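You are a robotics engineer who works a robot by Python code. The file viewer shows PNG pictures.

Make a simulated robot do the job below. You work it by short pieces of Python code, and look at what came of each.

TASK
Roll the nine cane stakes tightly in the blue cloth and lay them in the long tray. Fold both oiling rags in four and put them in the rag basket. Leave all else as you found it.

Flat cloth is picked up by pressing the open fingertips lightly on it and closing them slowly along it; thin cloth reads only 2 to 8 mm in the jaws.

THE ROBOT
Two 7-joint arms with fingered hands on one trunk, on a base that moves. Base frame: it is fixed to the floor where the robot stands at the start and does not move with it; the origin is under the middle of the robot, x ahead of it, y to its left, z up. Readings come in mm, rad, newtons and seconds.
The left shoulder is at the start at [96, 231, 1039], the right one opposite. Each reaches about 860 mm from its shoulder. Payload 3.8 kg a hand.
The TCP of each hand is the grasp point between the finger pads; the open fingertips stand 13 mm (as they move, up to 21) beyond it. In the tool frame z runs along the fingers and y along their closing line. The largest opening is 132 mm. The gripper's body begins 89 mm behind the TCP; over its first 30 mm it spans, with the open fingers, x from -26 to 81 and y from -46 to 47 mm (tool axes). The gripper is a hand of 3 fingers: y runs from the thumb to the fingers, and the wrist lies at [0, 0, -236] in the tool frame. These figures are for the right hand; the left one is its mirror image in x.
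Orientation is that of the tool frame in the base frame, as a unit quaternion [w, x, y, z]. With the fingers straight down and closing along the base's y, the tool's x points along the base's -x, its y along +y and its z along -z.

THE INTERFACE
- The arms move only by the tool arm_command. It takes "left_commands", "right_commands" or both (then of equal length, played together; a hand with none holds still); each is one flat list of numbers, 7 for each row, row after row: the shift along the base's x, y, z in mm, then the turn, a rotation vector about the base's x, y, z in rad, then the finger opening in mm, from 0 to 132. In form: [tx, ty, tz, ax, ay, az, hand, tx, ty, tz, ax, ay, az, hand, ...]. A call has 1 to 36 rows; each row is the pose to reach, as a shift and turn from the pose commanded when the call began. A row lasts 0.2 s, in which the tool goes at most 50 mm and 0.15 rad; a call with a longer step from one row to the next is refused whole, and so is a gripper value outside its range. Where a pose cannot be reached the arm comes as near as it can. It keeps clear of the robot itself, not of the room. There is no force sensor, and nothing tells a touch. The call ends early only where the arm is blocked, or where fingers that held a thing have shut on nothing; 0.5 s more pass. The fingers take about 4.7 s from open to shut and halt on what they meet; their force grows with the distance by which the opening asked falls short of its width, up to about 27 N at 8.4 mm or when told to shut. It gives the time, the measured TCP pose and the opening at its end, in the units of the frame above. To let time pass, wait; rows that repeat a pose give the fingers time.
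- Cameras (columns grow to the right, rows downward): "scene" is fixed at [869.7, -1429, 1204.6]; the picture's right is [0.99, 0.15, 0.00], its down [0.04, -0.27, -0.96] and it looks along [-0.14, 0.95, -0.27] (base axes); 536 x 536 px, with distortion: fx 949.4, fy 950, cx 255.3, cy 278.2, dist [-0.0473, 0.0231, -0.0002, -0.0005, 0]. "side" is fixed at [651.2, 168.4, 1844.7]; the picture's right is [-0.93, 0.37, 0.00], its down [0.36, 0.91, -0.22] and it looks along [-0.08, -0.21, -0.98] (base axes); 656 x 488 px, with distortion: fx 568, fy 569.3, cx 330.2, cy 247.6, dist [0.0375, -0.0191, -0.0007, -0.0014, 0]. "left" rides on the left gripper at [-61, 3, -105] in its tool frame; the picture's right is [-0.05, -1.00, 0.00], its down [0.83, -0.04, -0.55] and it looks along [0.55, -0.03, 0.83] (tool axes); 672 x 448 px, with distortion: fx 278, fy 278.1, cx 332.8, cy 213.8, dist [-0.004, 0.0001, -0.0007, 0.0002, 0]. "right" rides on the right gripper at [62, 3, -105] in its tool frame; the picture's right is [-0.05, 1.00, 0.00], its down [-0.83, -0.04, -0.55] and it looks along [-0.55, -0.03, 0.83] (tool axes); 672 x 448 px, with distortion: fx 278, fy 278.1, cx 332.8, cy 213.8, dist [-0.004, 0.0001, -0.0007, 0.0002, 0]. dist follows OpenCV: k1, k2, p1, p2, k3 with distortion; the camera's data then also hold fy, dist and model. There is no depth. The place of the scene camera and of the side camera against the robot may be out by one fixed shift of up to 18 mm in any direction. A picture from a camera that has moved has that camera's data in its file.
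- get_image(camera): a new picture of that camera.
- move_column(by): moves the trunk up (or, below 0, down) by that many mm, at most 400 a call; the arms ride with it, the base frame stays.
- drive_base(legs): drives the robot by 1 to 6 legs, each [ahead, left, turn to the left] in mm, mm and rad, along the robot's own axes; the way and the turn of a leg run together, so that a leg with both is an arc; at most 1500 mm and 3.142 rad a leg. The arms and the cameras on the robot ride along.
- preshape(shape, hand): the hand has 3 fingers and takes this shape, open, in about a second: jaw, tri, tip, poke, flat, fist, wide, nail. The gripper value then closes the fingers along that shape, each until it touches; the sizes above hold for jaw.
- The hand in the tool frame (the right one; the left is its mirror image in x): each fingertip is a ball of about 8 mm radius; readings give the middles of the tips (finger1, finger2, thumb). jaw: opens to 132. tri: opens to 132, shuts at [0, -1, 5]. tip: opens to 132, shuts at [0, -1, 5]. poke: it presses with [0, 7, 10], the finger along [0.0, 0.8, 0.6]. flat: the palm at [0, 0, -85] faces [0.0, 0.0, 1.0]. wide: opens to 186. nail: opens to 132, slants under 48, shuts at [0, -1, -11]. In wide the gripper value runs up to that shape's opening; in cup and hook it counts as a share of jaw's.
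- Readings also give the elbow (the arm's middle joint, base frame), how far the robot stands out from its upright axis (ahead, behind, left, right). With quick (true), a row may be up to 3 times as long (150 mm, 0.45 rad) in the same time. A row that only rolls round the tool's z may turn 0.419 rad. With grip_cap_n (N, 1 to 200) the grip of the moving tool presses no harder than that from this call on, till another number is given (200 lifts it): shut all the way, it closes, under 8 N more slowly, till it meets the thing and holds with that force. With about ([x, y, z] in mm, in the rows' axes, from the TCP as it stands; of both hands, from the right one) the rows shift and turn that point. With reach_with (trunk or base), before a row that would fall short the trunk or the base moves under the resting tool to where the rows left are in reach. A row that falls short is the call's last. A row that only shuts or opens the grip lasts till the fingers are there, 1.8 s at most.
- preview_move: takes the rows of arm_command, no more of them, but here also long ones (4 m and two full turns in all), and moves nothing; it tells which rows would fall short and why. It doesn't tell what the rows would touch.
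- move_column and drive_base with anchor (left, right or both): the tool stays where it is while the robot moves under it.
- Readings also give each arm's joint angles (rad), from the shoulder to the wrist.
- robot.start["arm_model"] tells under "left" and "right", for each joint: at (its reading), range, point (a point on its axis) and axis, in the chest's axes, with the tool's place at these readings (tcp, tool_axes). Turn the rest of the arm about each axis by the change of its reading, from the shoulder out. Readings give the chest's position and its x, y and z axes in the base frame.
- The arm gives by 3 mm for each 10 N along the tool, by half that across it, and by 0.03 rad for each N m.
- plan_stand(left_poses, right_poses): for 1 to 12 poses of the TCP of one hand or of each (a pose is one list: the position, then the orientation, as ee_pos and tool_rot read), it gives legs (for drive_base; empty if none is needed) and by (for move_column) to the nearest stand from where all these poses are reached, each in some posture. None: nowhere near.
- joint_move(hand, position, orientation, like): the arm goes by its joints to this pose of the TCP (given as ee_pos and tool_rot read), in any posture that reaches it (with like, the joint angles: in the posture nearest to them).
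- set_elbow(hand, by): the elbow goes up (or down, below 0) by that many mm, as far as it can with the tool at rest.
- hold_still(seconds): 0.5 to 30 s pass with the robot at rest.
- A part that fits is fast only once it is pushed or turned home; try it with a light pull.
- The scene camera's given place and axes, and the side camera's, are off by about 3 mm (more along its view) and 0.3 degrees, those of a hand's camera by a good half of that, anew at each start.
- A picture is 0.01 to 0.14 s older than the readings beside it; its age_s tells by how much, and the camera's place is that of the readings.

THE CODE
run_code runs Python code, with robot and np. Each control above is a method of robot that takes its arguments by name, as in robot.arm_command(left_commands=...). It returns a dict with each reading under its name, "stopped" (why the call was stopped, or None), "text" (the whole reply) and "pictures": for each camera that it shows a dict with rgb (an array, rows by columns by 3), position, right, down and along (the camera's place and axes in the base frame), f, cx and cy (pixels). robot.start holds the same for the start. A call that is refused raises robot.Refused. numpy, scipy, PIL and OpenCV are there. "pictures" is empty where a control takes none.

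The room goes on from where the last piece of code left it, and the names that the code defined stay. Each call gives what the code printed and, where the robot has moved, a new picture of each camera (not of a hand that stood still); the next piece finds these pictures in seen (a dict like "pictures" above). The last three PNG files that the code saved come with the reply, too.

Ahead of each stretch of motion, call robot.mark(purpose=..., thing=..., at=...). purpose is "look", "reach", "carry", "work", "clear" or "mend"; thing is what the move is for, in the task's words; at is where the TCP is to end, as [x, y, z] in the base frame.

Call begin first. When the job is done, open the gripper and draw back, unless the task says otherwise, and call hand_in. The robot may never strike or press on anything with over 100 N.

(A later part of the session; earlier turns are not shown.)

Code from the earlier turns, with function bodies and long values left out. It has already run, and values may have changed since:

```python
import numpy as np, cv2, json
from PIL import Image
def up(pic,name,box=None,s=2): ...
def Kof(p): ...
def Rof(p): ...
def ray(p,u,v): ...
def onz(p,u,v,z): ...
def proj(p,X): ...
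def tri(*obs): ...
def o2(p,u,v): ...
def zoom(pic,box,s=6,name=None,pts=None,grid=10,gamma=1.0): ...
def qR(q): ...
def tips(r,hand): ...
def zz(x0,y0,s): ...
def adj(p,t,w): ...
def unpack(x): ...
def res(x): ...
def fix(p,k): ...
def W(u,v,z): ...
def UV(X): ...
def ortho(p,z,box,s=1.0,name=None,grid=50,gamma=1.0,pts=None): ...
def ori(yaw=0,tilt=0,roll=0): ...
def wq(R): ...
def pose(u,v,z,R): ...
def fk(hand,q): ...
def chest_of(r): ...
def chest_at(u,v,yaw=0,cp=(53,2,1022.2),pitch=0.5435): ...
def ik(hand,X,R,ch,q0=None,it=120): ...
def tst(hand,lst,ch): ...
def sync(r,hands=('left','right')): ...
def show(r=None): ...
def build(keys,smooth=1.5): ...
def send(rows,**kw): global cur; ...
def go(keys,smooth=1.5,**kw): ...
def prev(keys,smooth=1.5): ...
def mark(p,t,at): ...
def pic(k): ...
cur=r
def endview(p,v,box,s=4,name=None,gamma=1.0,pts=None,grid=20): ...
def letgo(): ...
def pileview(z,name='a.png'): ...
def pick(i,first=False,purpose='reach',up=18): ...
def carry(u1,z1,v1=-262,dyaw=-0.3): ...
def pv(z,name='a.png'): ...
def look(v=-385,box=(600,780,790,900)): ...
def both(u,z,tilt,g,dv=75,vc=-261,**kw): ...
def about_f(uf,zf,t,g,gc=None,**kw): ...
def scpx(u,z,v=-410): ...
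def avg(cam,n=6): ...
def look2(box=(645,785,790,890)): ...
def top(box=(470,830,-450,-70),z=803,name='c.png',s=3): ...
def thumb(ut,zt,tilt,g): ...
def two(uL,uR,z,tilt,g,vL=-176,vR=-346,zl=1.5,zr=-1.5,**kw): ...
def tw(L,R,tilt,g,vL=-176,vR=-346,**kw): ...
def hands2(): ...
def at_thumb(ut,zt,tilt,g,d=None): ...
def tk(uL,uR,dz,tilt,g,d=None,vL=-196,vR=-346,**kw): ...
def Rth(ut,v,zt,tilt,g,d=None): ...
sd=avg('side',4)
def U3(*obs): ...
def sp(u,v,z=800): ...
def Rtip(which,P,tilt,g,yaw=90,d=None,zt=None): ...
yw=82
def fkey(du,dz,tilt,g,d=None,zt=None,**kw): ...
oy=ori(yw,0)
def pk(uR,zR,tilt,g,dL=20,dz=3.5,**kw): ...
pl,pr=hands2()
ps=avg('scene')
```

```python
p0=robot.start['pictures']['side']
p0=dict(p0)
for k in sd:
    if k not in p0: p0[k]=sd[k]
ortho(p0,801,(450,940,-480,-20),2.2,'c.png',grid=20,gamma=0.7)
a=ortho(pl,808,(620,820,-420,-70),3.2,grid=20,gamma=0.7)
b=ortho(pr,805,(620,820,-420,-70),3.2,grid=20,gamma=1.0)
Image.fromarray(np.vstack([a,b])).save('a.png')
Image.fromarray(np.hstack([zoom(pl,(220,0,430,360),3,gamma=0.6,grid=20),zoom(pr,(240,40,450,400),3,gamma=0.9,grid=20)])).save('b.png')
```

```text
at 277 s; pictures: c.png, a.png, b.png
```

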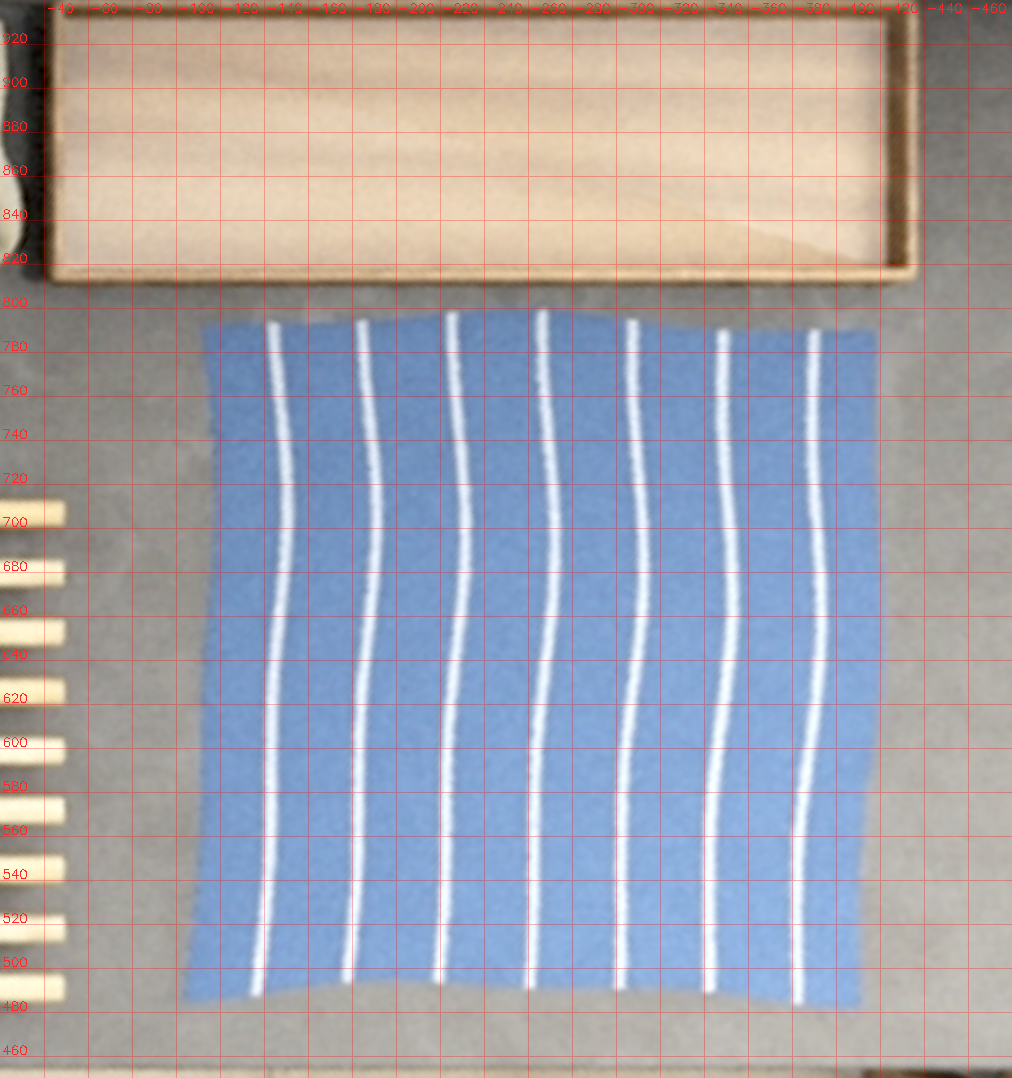

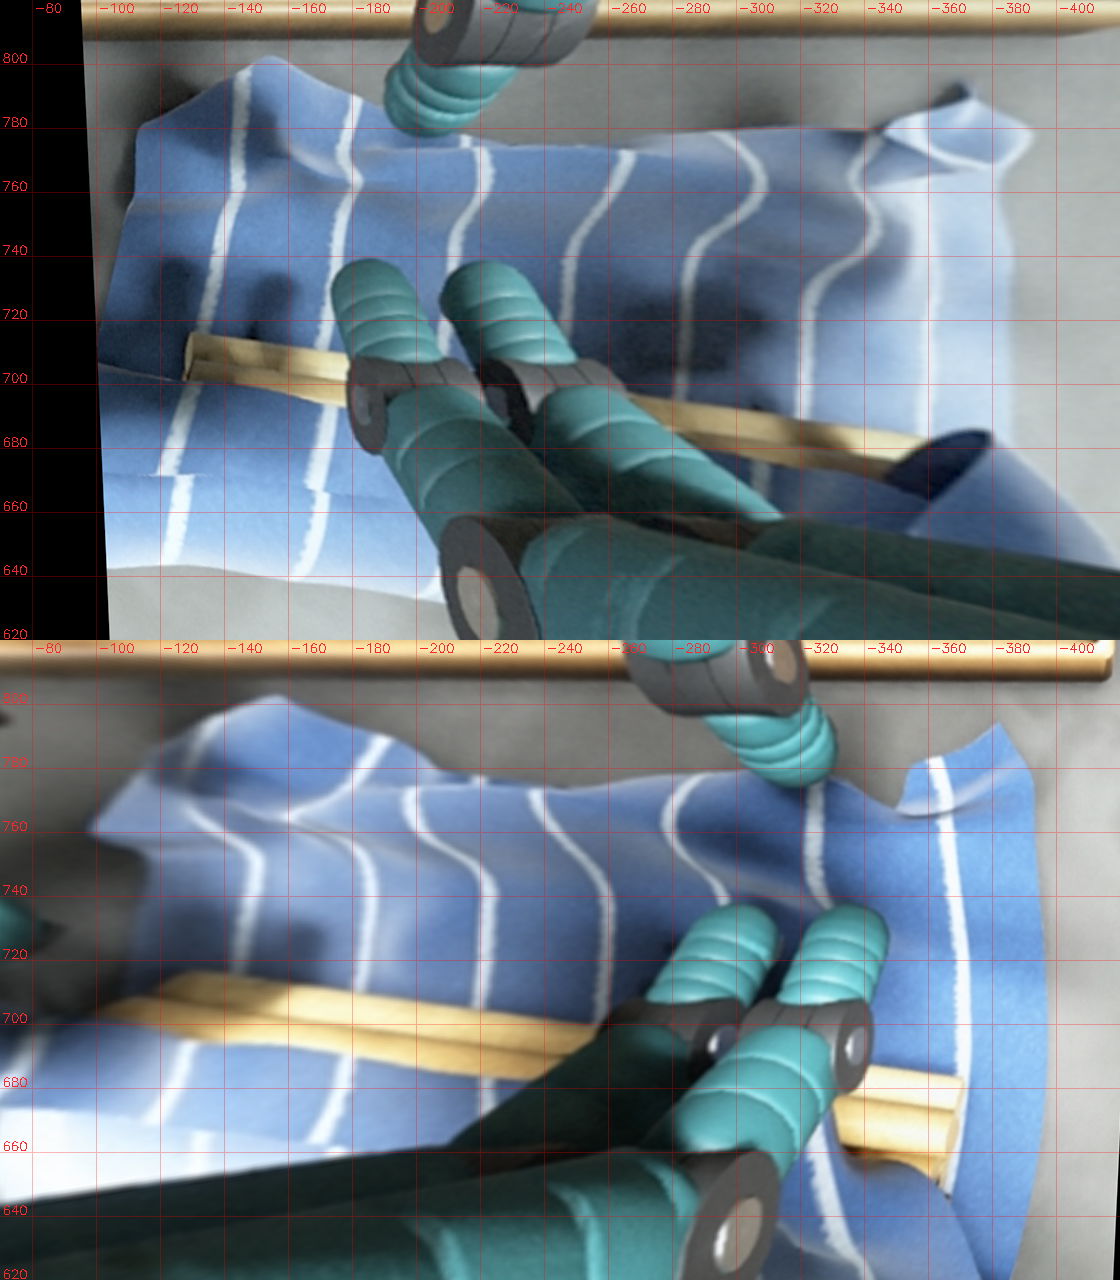

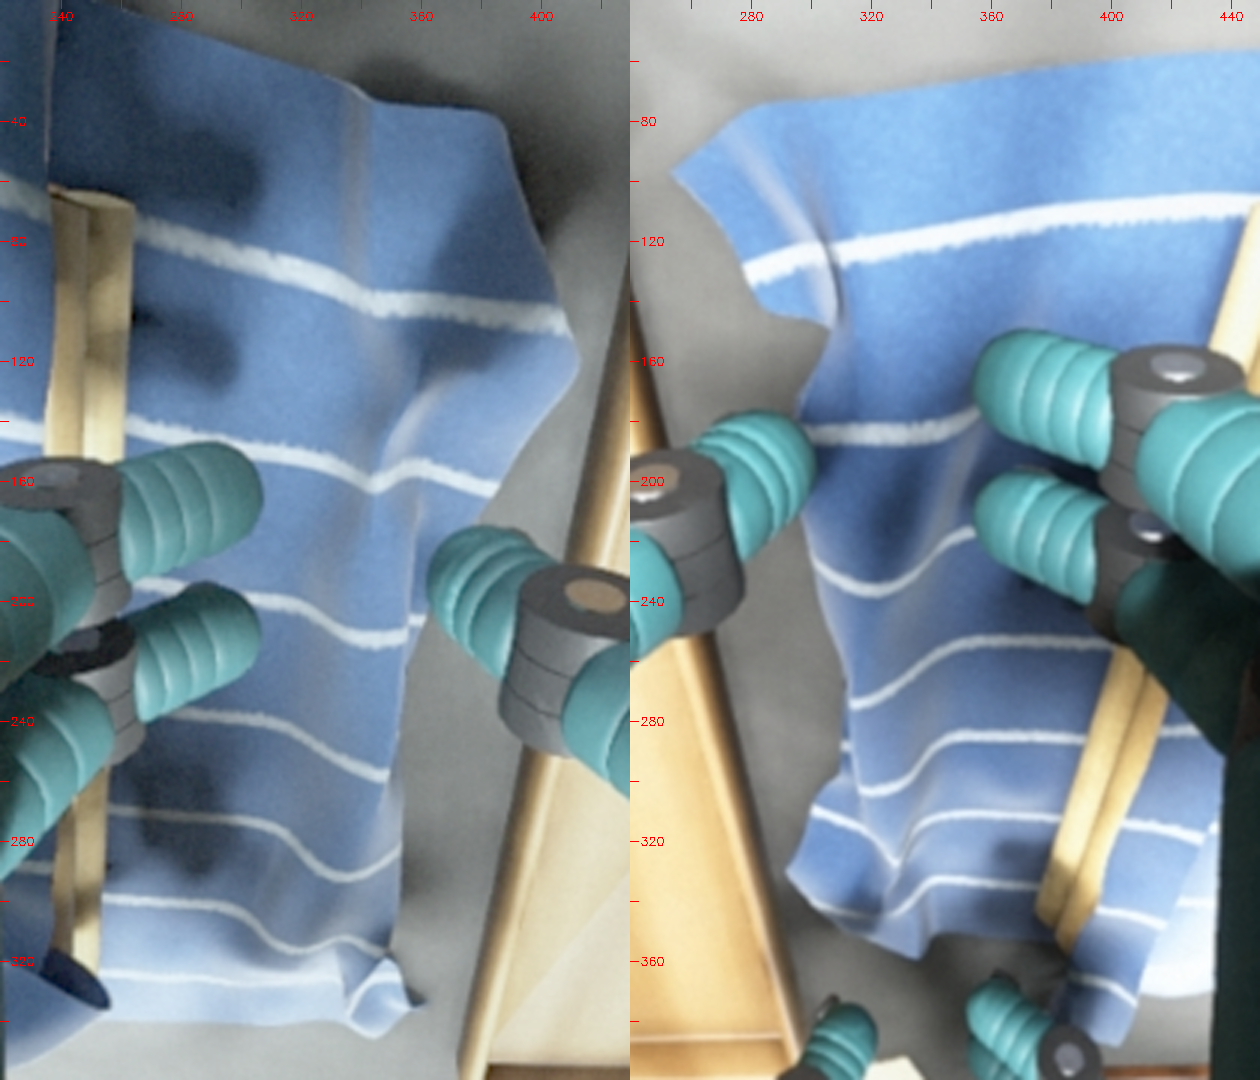

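```python
print('s1 ridge',U3((pl,344,101),(pr,325,346)))
print('s2 apex',U3((pl,345,163),(pr,328,327)))
print('s3 crest',U3((pl,350,213),(pr,319,304)))
print('s4 crest',U3((pl,347,259),(pr,314,275)))
print('s5 top',U3((pl,334,293),(pr,318,237)))
print('s7 apex',U3((pl,335,335),(pr,306,124)))
print('s7 end',U3((pl,349,319),(pr,279,132)))
print('corner',U3((pl,362,334),(pr,254,98)))
print('s2 end',U3((pl,385,163),(pr,301,309)))
print('s1 end',U3((pl,409,108),(pr,304,342)))
print('s5 end',U3((pl,352,284),(pr,300,224)))
```

```text
s1 ridge (array([ 764.4, -143.4,  815. ]), [4.2, 4.2])
s2 apex (array([ 763.3, -178.9,  817. ]), [0.1, 0.1])
s3 crest (array([ 769.1, -214.7,  818.4]), [0.0, 0.0])
s4 crest (array([ 769.8, -254.2,  821.7]), [0.1, 0.1])
s5 top (array([ 762.7, -292.4,  822.2]), [0.8, 0.8])
s7 apex (array([ 765.8, -367.6,  811.8]), [0.8, 0.8])
s7 end (array([ 782.4, -359.7,  798.8]), [1.6, 1.6])
corner (array([ 795.7, -380.9,  801.1]), [0.7, 0.7])
s2 end (array([ 790.8, -184.6,  800.6]), [0.7, 0.7])
s1 end (array([ 793.7, -145.5,  812.4]), [3.6, 3.6])
s5 end (array([ 777.5, -294.8,  809.5]), [0.3, 0.3])
at 277 s; pictures: none, as the robot has not moved
```

```python
mark('reach','blue cloth',(765,-280,815))
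r=go([dict(L=((765,-197,840),ori(90,0),18),R=Rth(779,-365,828,3,15),v=22),
      dict(L=((765,-197,819),ori(90,0),18),R=Rth(779,-365,804.8,3,15),v=9),
      dict(L=((765,-197,819),ori(90,0),18),n=0.7)])
mark('work','blue cloth',(730,-278,862))
r=go([dict(L=((765,-197,818.5),ori(90,0),0),R=Rth(764,-365,804.8,3,0,7),n=4),dict(L=((765,-197,818.5),ori(90,0),0),n=2.5)],grip_cap_n=16)
print(cur['left_fingertips'],cur['right_fingertips'])
r=go([dict(L=((758,-197,840),ori(90,0),0),R=((756,-362,824),ori(90,0),0),v=10),
      dict(L=((718,-197,883),ori(90,0),0),R=((742,-356,846),ori(90,0),0),v=16)])
show()
pl,pr=hands2()
ps=avg('scene');endview(ps,-200,(620,820,770,910),6,'a.png',grid=10,gamma=0.9)
```

```text
[[-11.8, 7.1, 4.7], [12.4, 7.2, 3.2], [0.2, -7.4, 1.2]] [[11.7, 5.9, 2.5], [-11.6, 7.6, 4.1], [-0.5, -6.2, 0.8]]
left uvz [ 718.4 -197.9  883.2] w 6.8 zax [ 0. -0. -1.] yax [-1. -0. -0.] tips [[-11.8, 7.1, 4.7], [12.4, 7.2, 3.2], [0.2, -7.4, 1.2]] q [ 2.47  0.7  -1.84  1.13 -1.03  1.41  0.84] elb [ 501.    6. 1152.]
right uvz [ 742.1 -356.1  846.3] w 5.8 zax [-0.  0. -1.] yax [-1. -0.  0.] tips [[11.7, 5.9, 2.5], [-11.6, 7.6, 4.1], [-0.5, -6.2, 0.8]] q [ 2.17  0.78 -1.44  1.12  1.75 -1.57 -2.34] elb [ 517. -551. 1078.]
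t 282.3 stopped None
at 283 s; pictures: scene, right, left, side, b.png, a.png
```

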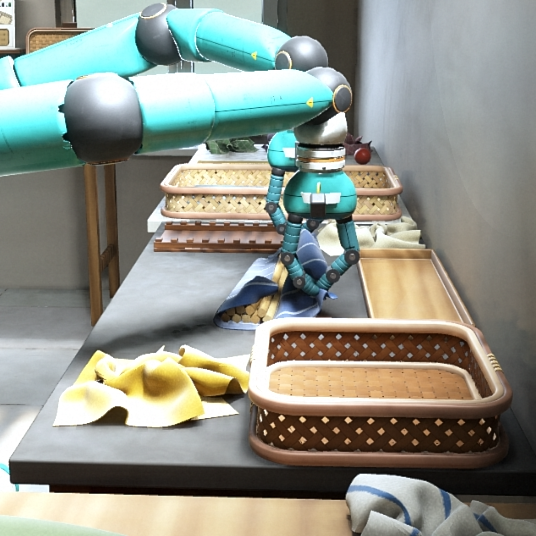

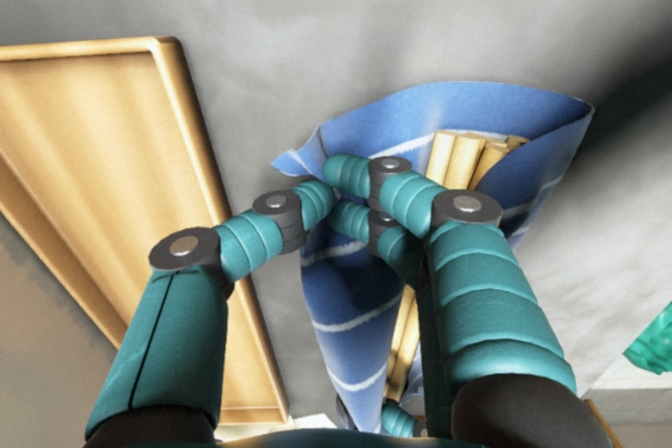

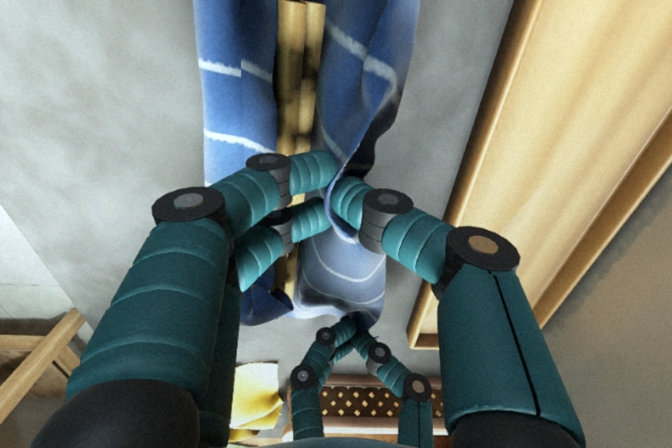

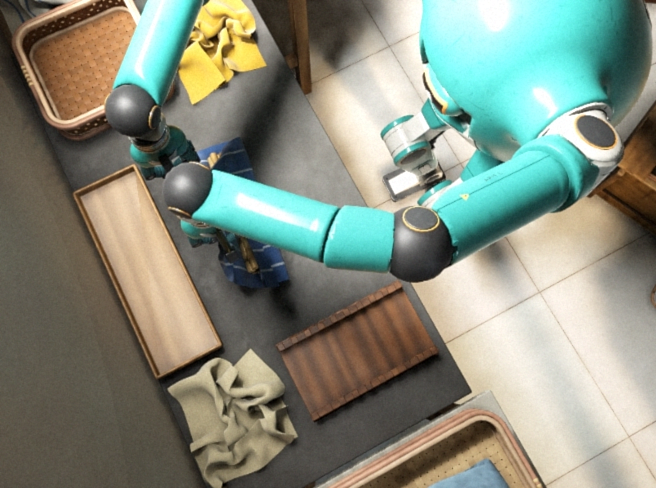

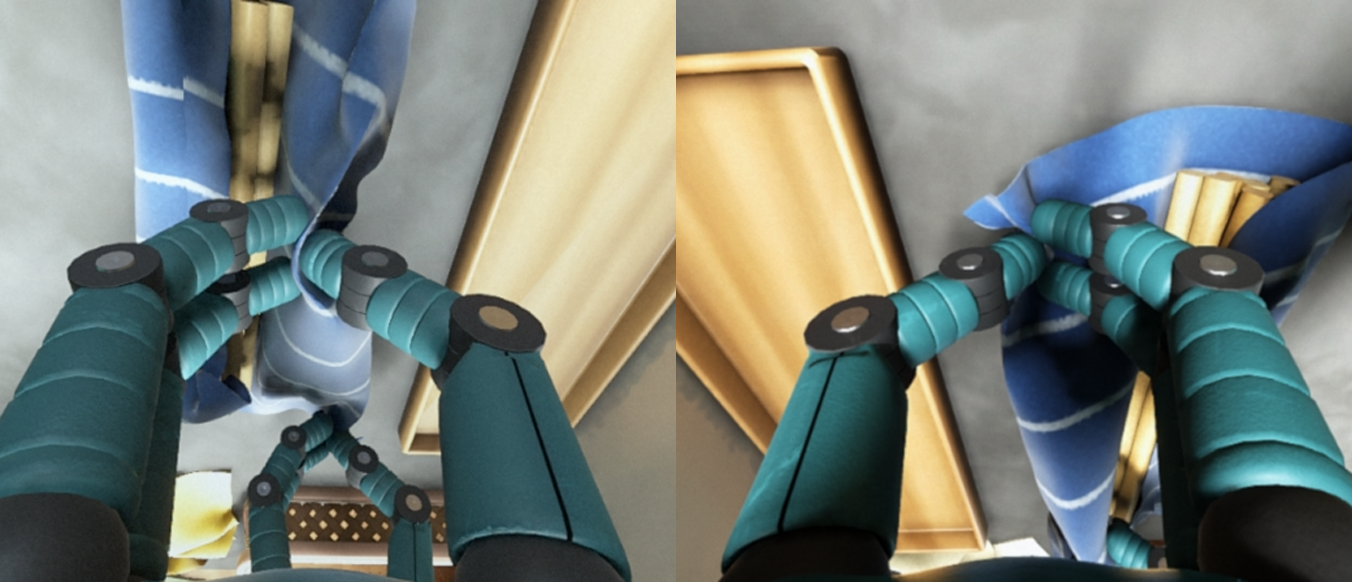

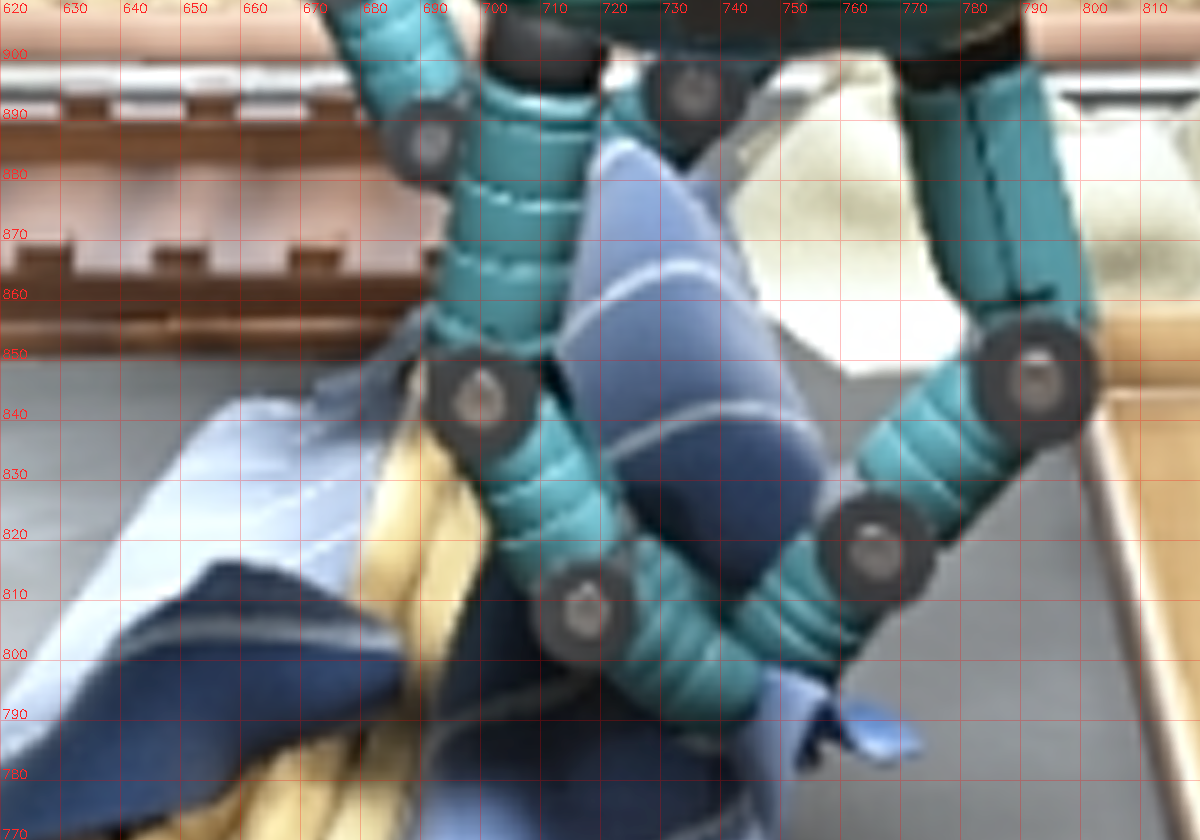

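```python
sd=avg('side',4);ps=avg('scene',6)
Image.fromarray(zoom(sd,(160,160,300,300),7,gamma=0.6,grid=10)).save('c.png')
Image.fromarray(zoom(ps,(260,205,370,325),9,gamma=0.6,grid=10)).save('a.png')
Image.fromarray(np.hstack([zoom(pl,(270,0,440,350),3.2,gamma=0.6,grid=20),zoom(pr,(260,98,430,448),3.2,gamma=0.6,grid=20)])).save('b.png')
```

```text
at 283 s; pictures: c.png, a.png, b.png
```

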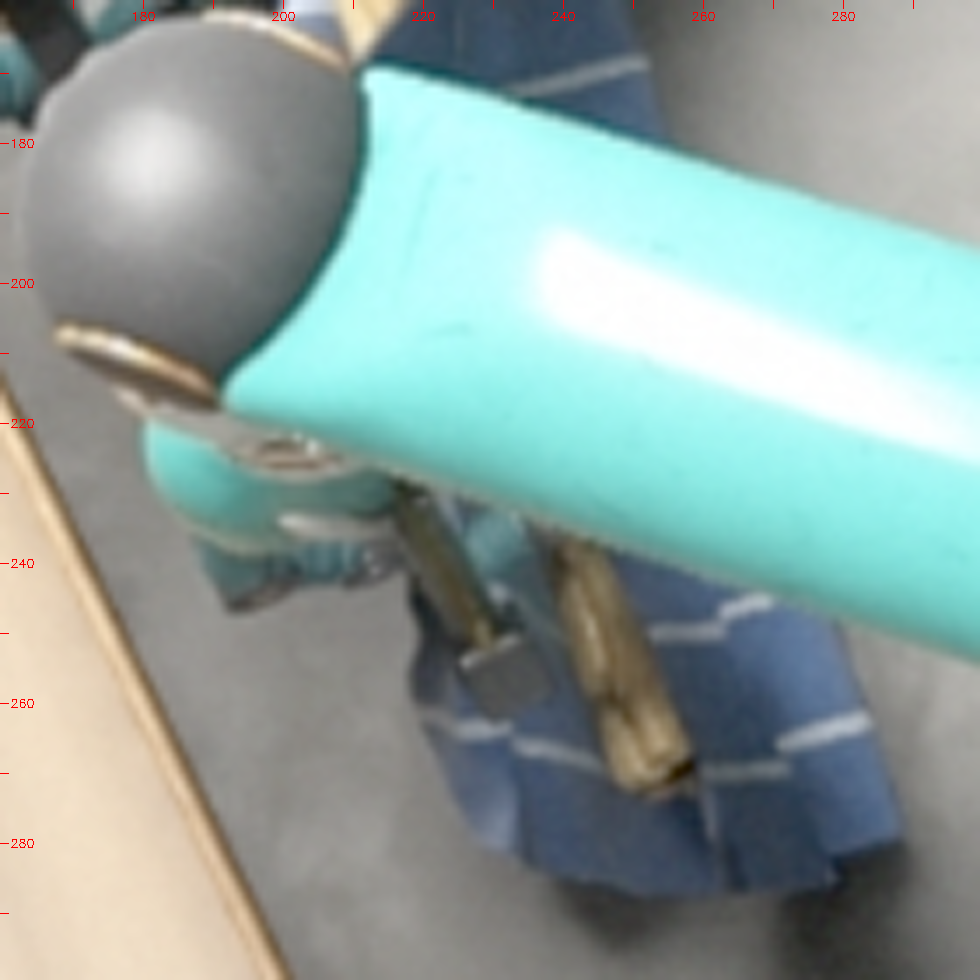

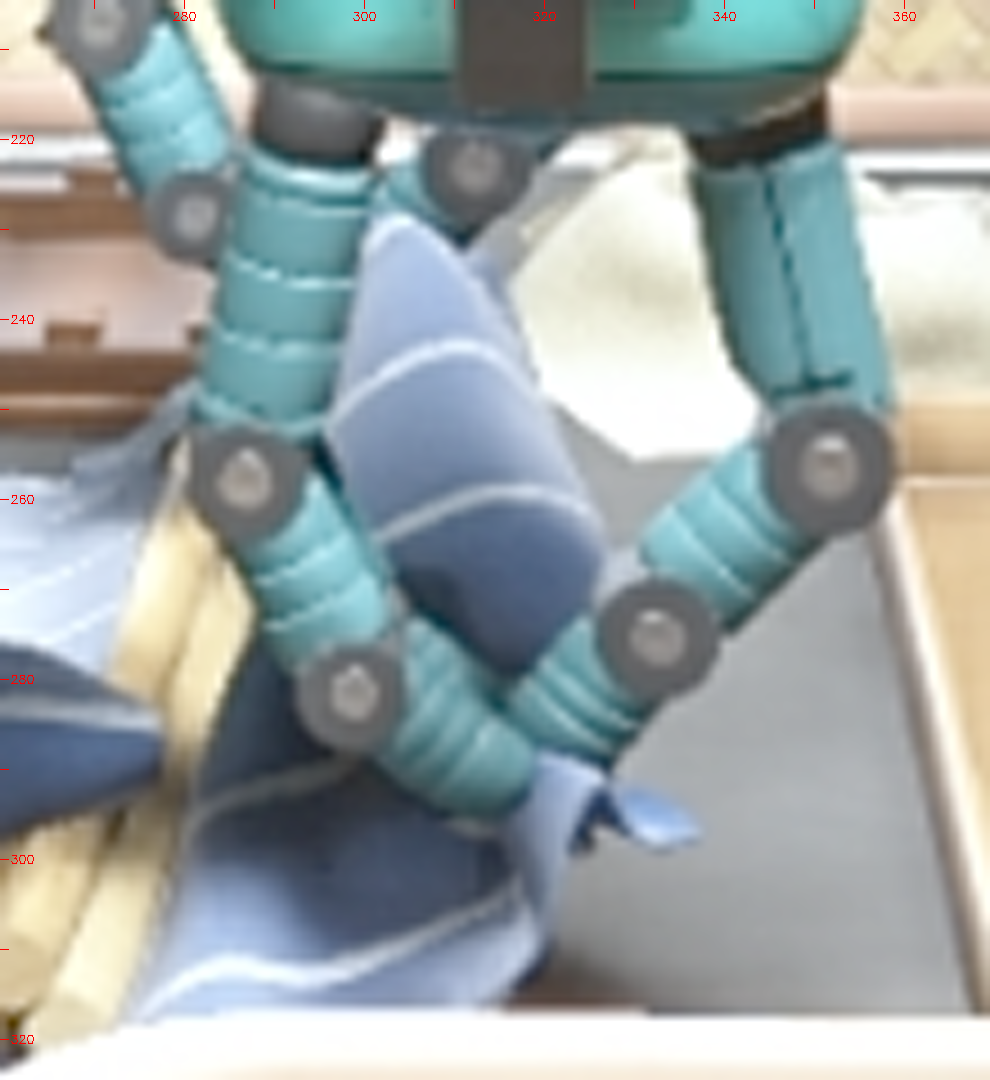

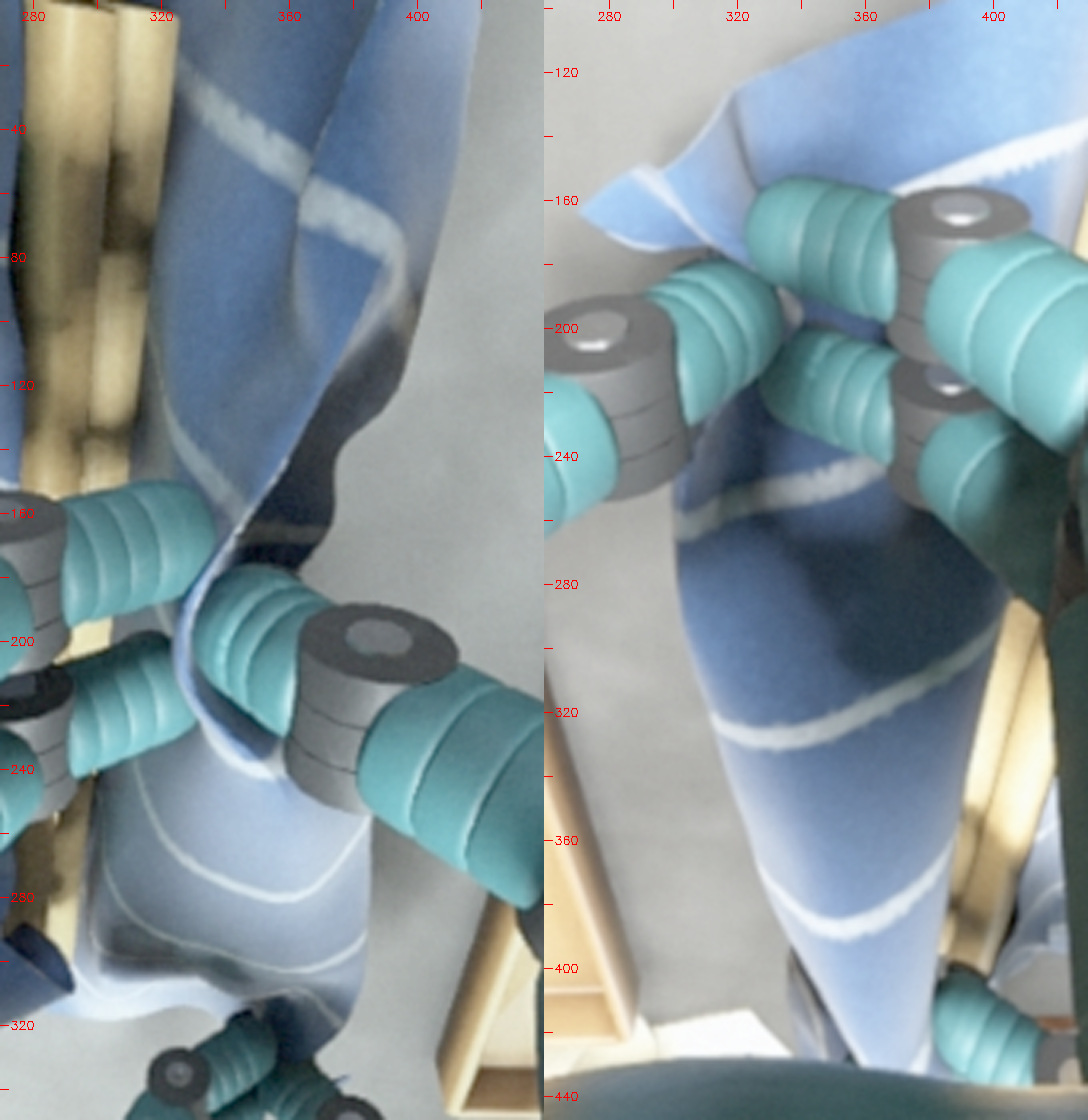

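```python
mark('work','blue cloth',(730,-278,830))
o0=ori(90,0)
r=go([dict(L=((742,-197,874),ori(90,-6),0),R=((758,-356,840),o0,0),v=14),
      dict(L=((741,-197,863),ori(90,-8),0),R=((756,-356,832),o0,0),v=10),
      dict(L=((714,-197,842),ori(90,-8),0),R=((738,-357,826),o0,0),v=10),
      dict(L=((722,-197,833),ori(90,-4),0),R=((744,-357,824),o0,0),v=7)],smooth=1.0)
show()
pl,pr=hands2()
ps=avg('scene');endview(ps,-200,(620,820,770,910),6,'a.png',grid=10,gamma=0.9)
```

```text
left uvz [ 721.9 -197.6  832.2] w 6.8 zax [ 0.07 -0.   -1.  ] yax [-1.    0.   -0.07] tips [[-11.8, 7.1, 4.7], [12.4, 7.2, 3.2], [0.2, -7.4, 1.2]] q [ 2.41  0.71 -1.88  1.25 -1.13  1.25  0.92] elb [ 506.   14. 1135.]
right uvz [ 743.5 -356.9  824.4] w 5.8 zax [-0.  0. -1.] yax [-1. -0.  0.] tips [[11.7, 5.9, 2.5], [-11.6, 7.6, 4.1], [-0.5, -6.2, 0.8]] q [ 2.13  0.78 -1.44  1.12  1.72 -1.54 -2.34] elb [ 517. -552. 1066.]
t 285.0 stopped None
at 285 s; pictures: scene, right, left, side, b.png, a.png
```

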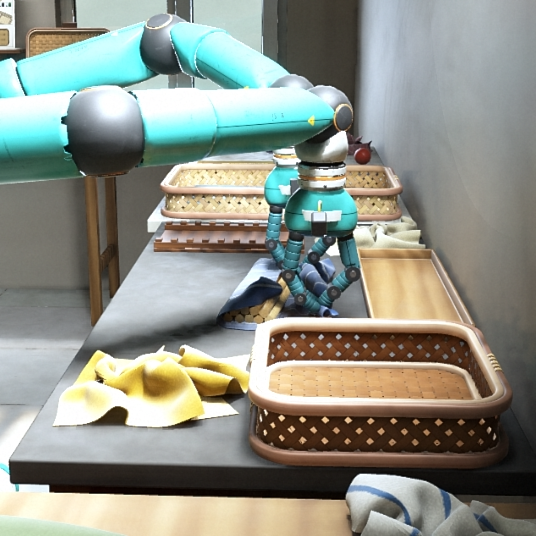

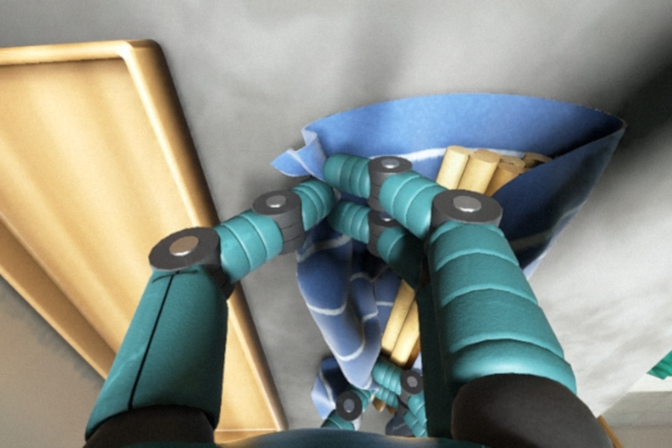

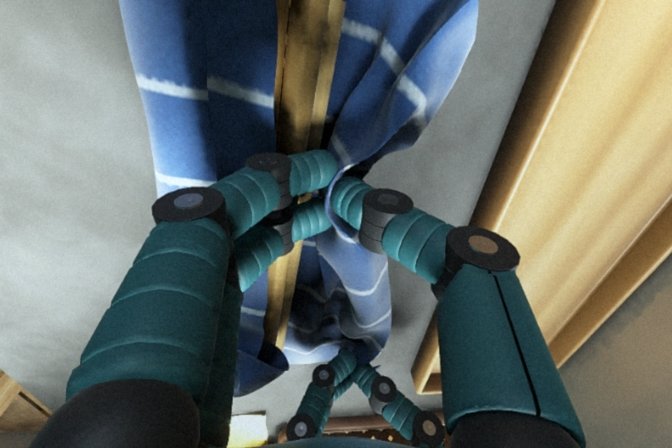

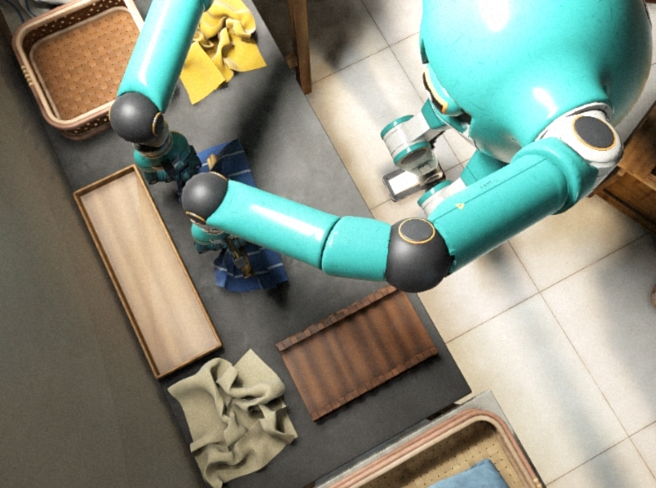

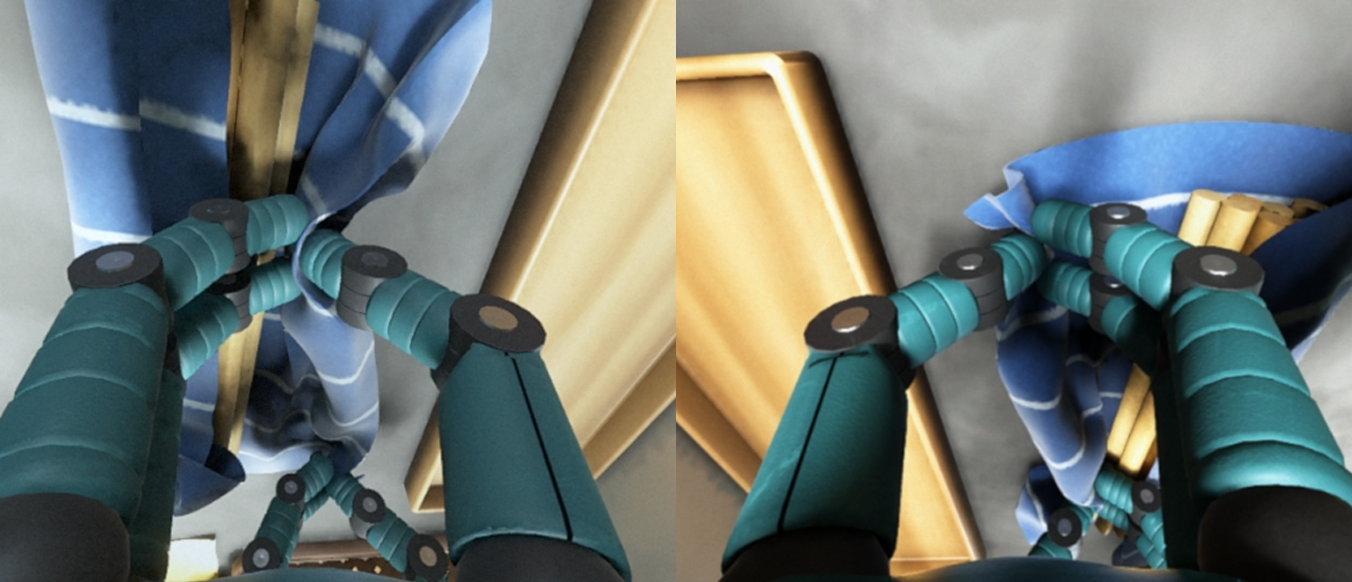

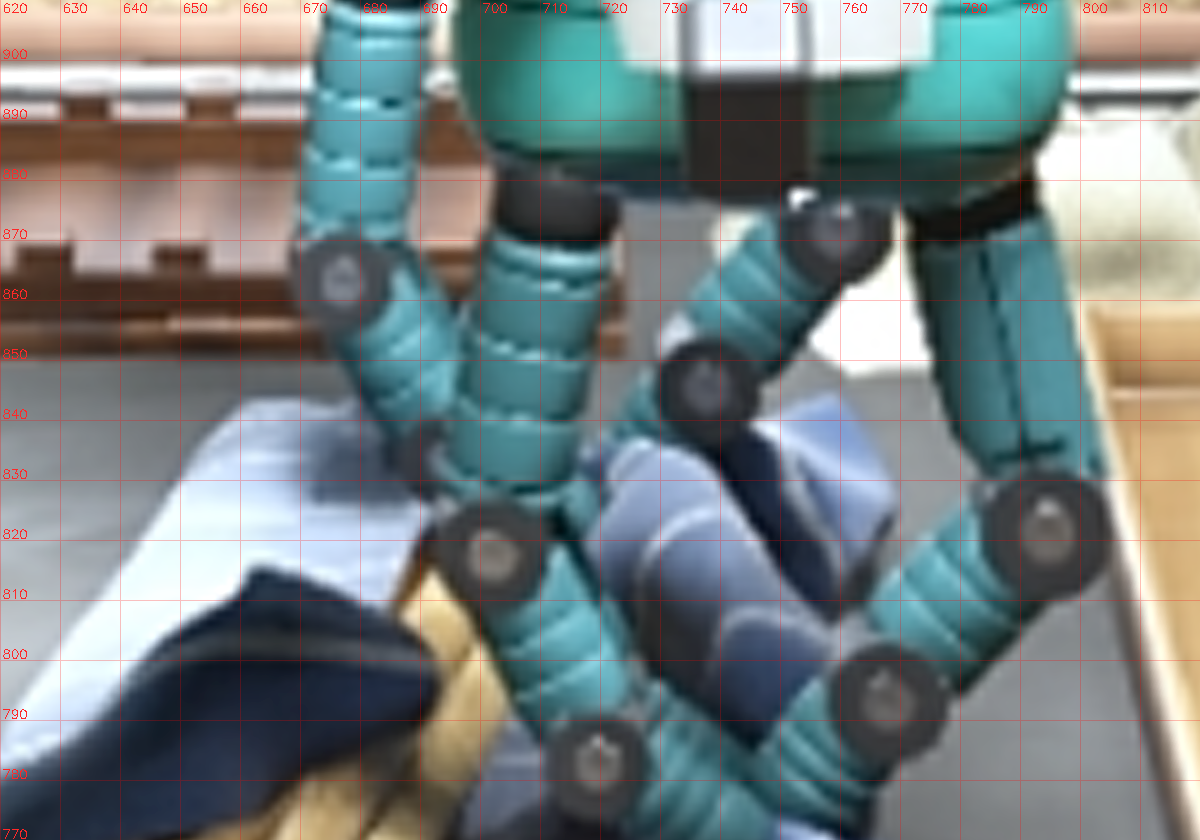

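```python
mark('mend','blue cloth',(700,-278,895))
r=go([dict(L=((720,-197,870),o0,0),R=((715,-360,872),o0,0),v=22),dict(L=((712,-197,890),o0,0),R=((688,-362,903),o0,0),v=12)])
show()
pl,pr=hands2()
ps=avg('scene',6);endview(ps,-280,(600,820,770,930),6,'a.png',grid=10,gamma=0.7)
```

```text
left uvz [ 712.7 -198.2  889.6] w 6.8 zax [ 0. -0. -1.] yax [-1. -0. -0.] tips [[-11.8, 7.1, 4.7], [12.4, 7.2, 3.2], [0.2, -7.4, 1.2]] q [ 2.47  0.71 -1.83  1.16 -1.05  1.42  0.86] elb [ 500.   10. 1156.]
right uvz [ 688.  -361.6  902.9] w 5.8 zax [-0.  0. -1.] yax [-1. -0.  0.] tips [[11.7, 5.9, 2.5], [-11.6, 7.6, 4.1], [-0.5, -6.2, 0.8]] q [ 2.23  0.93 -1.38  1.4   1.8  -1.65 -2.17] elb [ 498. -591. 1109.]
t 286.9 stopped None
at 287 s; pictures: scene, right, left, side, b.png, a.png
```

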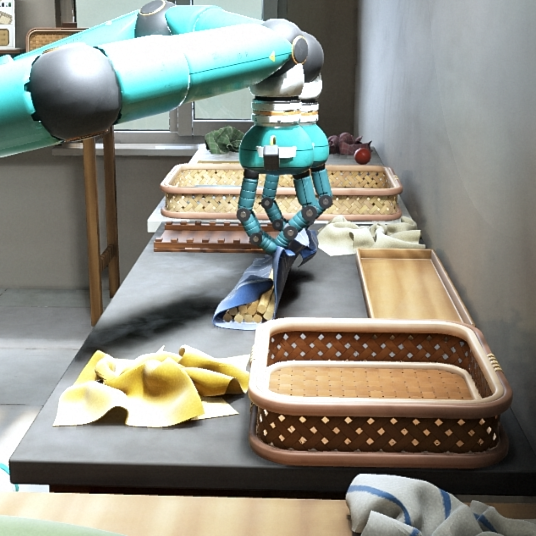

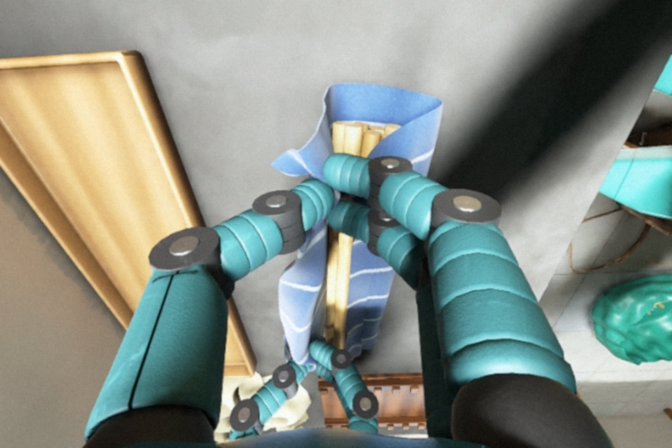

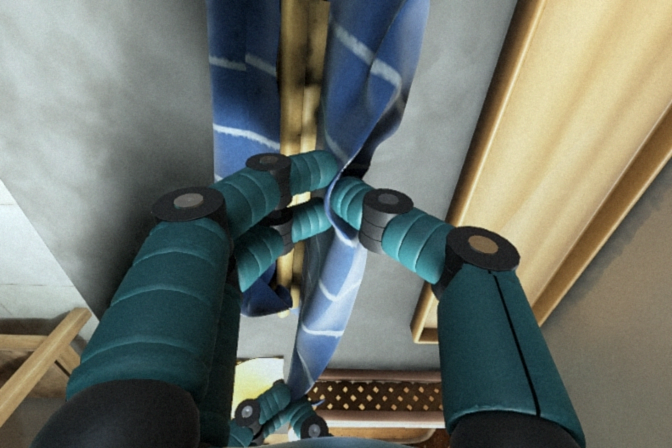

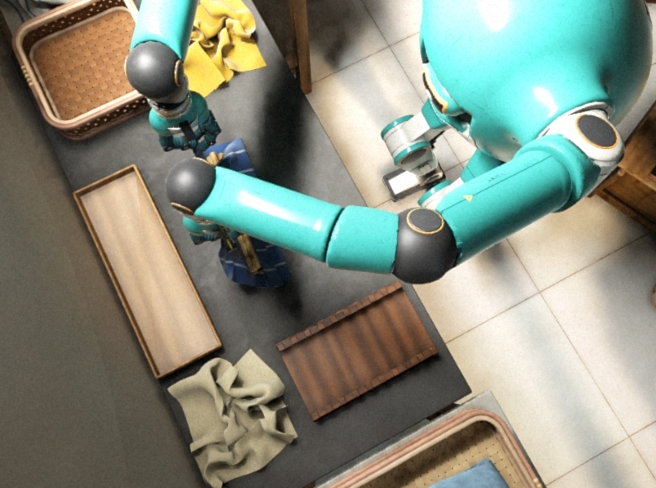

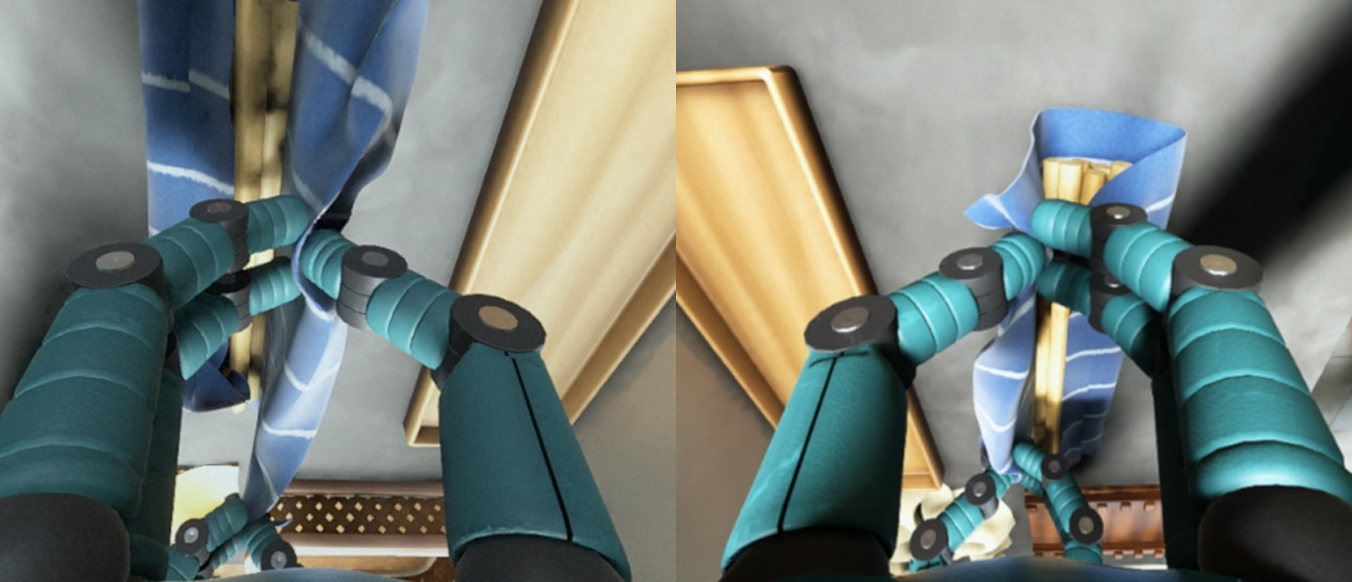

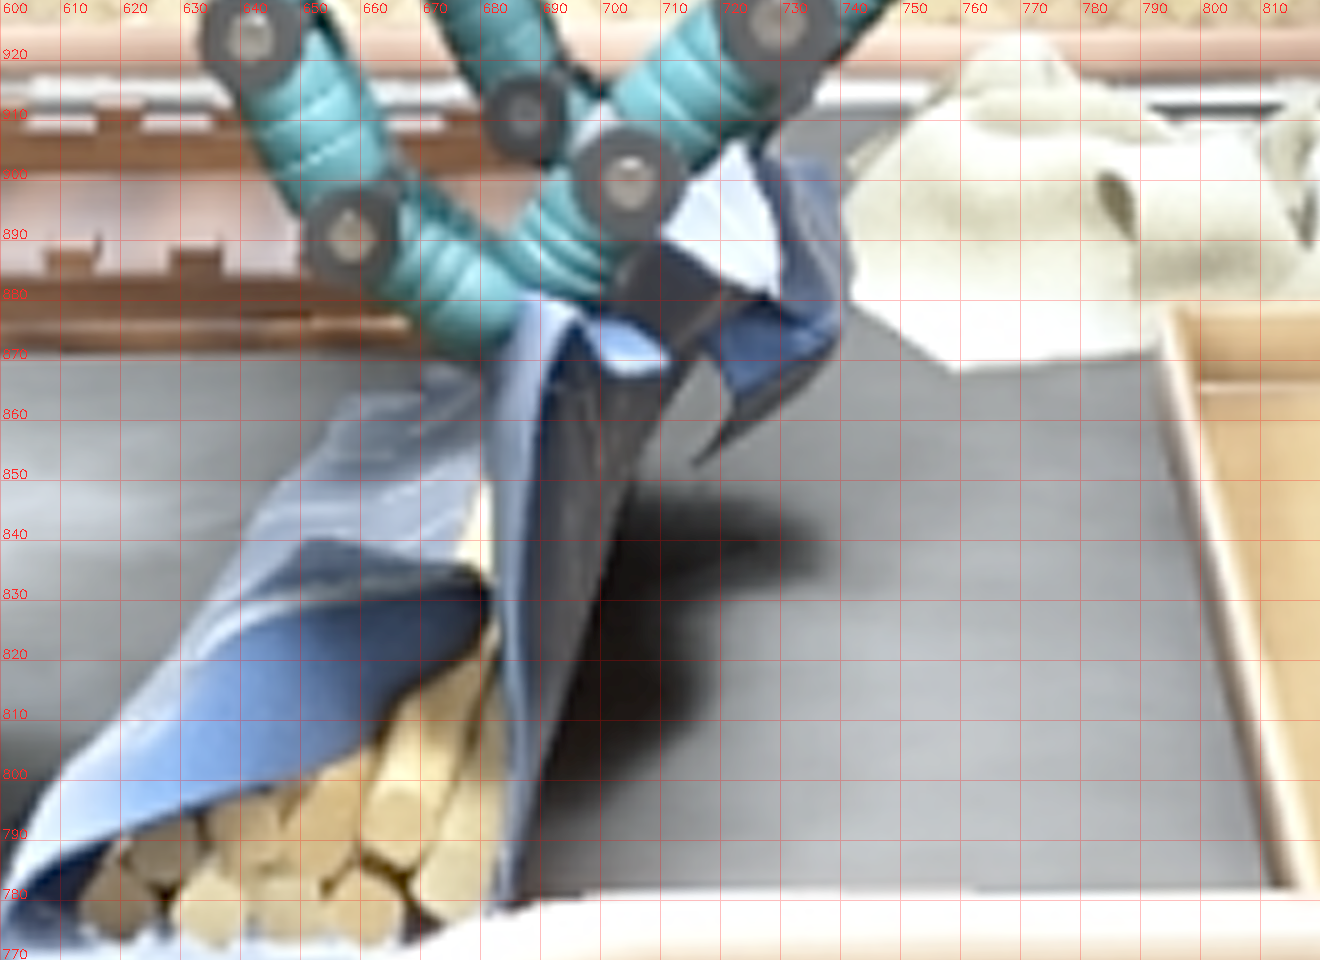

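```python
mark('mend','blue cloth',(752,-278,820))
r=go([dict(L=((745,-197,876),ori(90,-6),0),R=((735,-360,882),o0,0),v=22),
      dict(L=((766,-197,852),ori(90,-12),0),R=((770,-359,846),ori(90,-4),0),v=18),
      dict(L=((767,-197,846),ori(90,-12),0),R=((772,-359,836),ori(90,-4),0),v=7),
      dict(L=((746,-197,821),ori(90,-8),0),R=((752,-359,820),ori(90,-4),0),v=8)],smooth=1.0)
show()
pl,pr=hands2()
ps=avg('scene',4);endview(ps,-200,(620,820,770,910),6,'a.png',grid=10,gamma=0.8)
```

```text
left uvz [ 747.1 -198.3  821.2] w 6.8 zax [ 0.14  0.   -0.99] yax [-0.99  0.   -0.14] tips [[-11.7, 7.0, 3.3], [12.4, 7.2, 3.2], [0.2, -7.4, 1.2]] q [ 2.4   0.68 -1.91  1.21 -1.18  1.18  0.92] elb [ 509.    7. 1129.]
right uvz [ 751.4 -358.7  820.3] w 5.8 zax [ 0.07  0.   -1.  ] yax [-1.   -0.   -0.07] tips [[11.7, 5.9, 2.5], [-11.6, 7.6, 4.1], [-0.5, -6.2, 0.8]] q [ 2.14  0.81 -1.46  1.19  1.68 -1.47 -2.3 ] elb [ 515. -562. 1068.]
t 289.7 stopped None
at 290 s; pictures: scene, right, left, side, b.png, a.png
```

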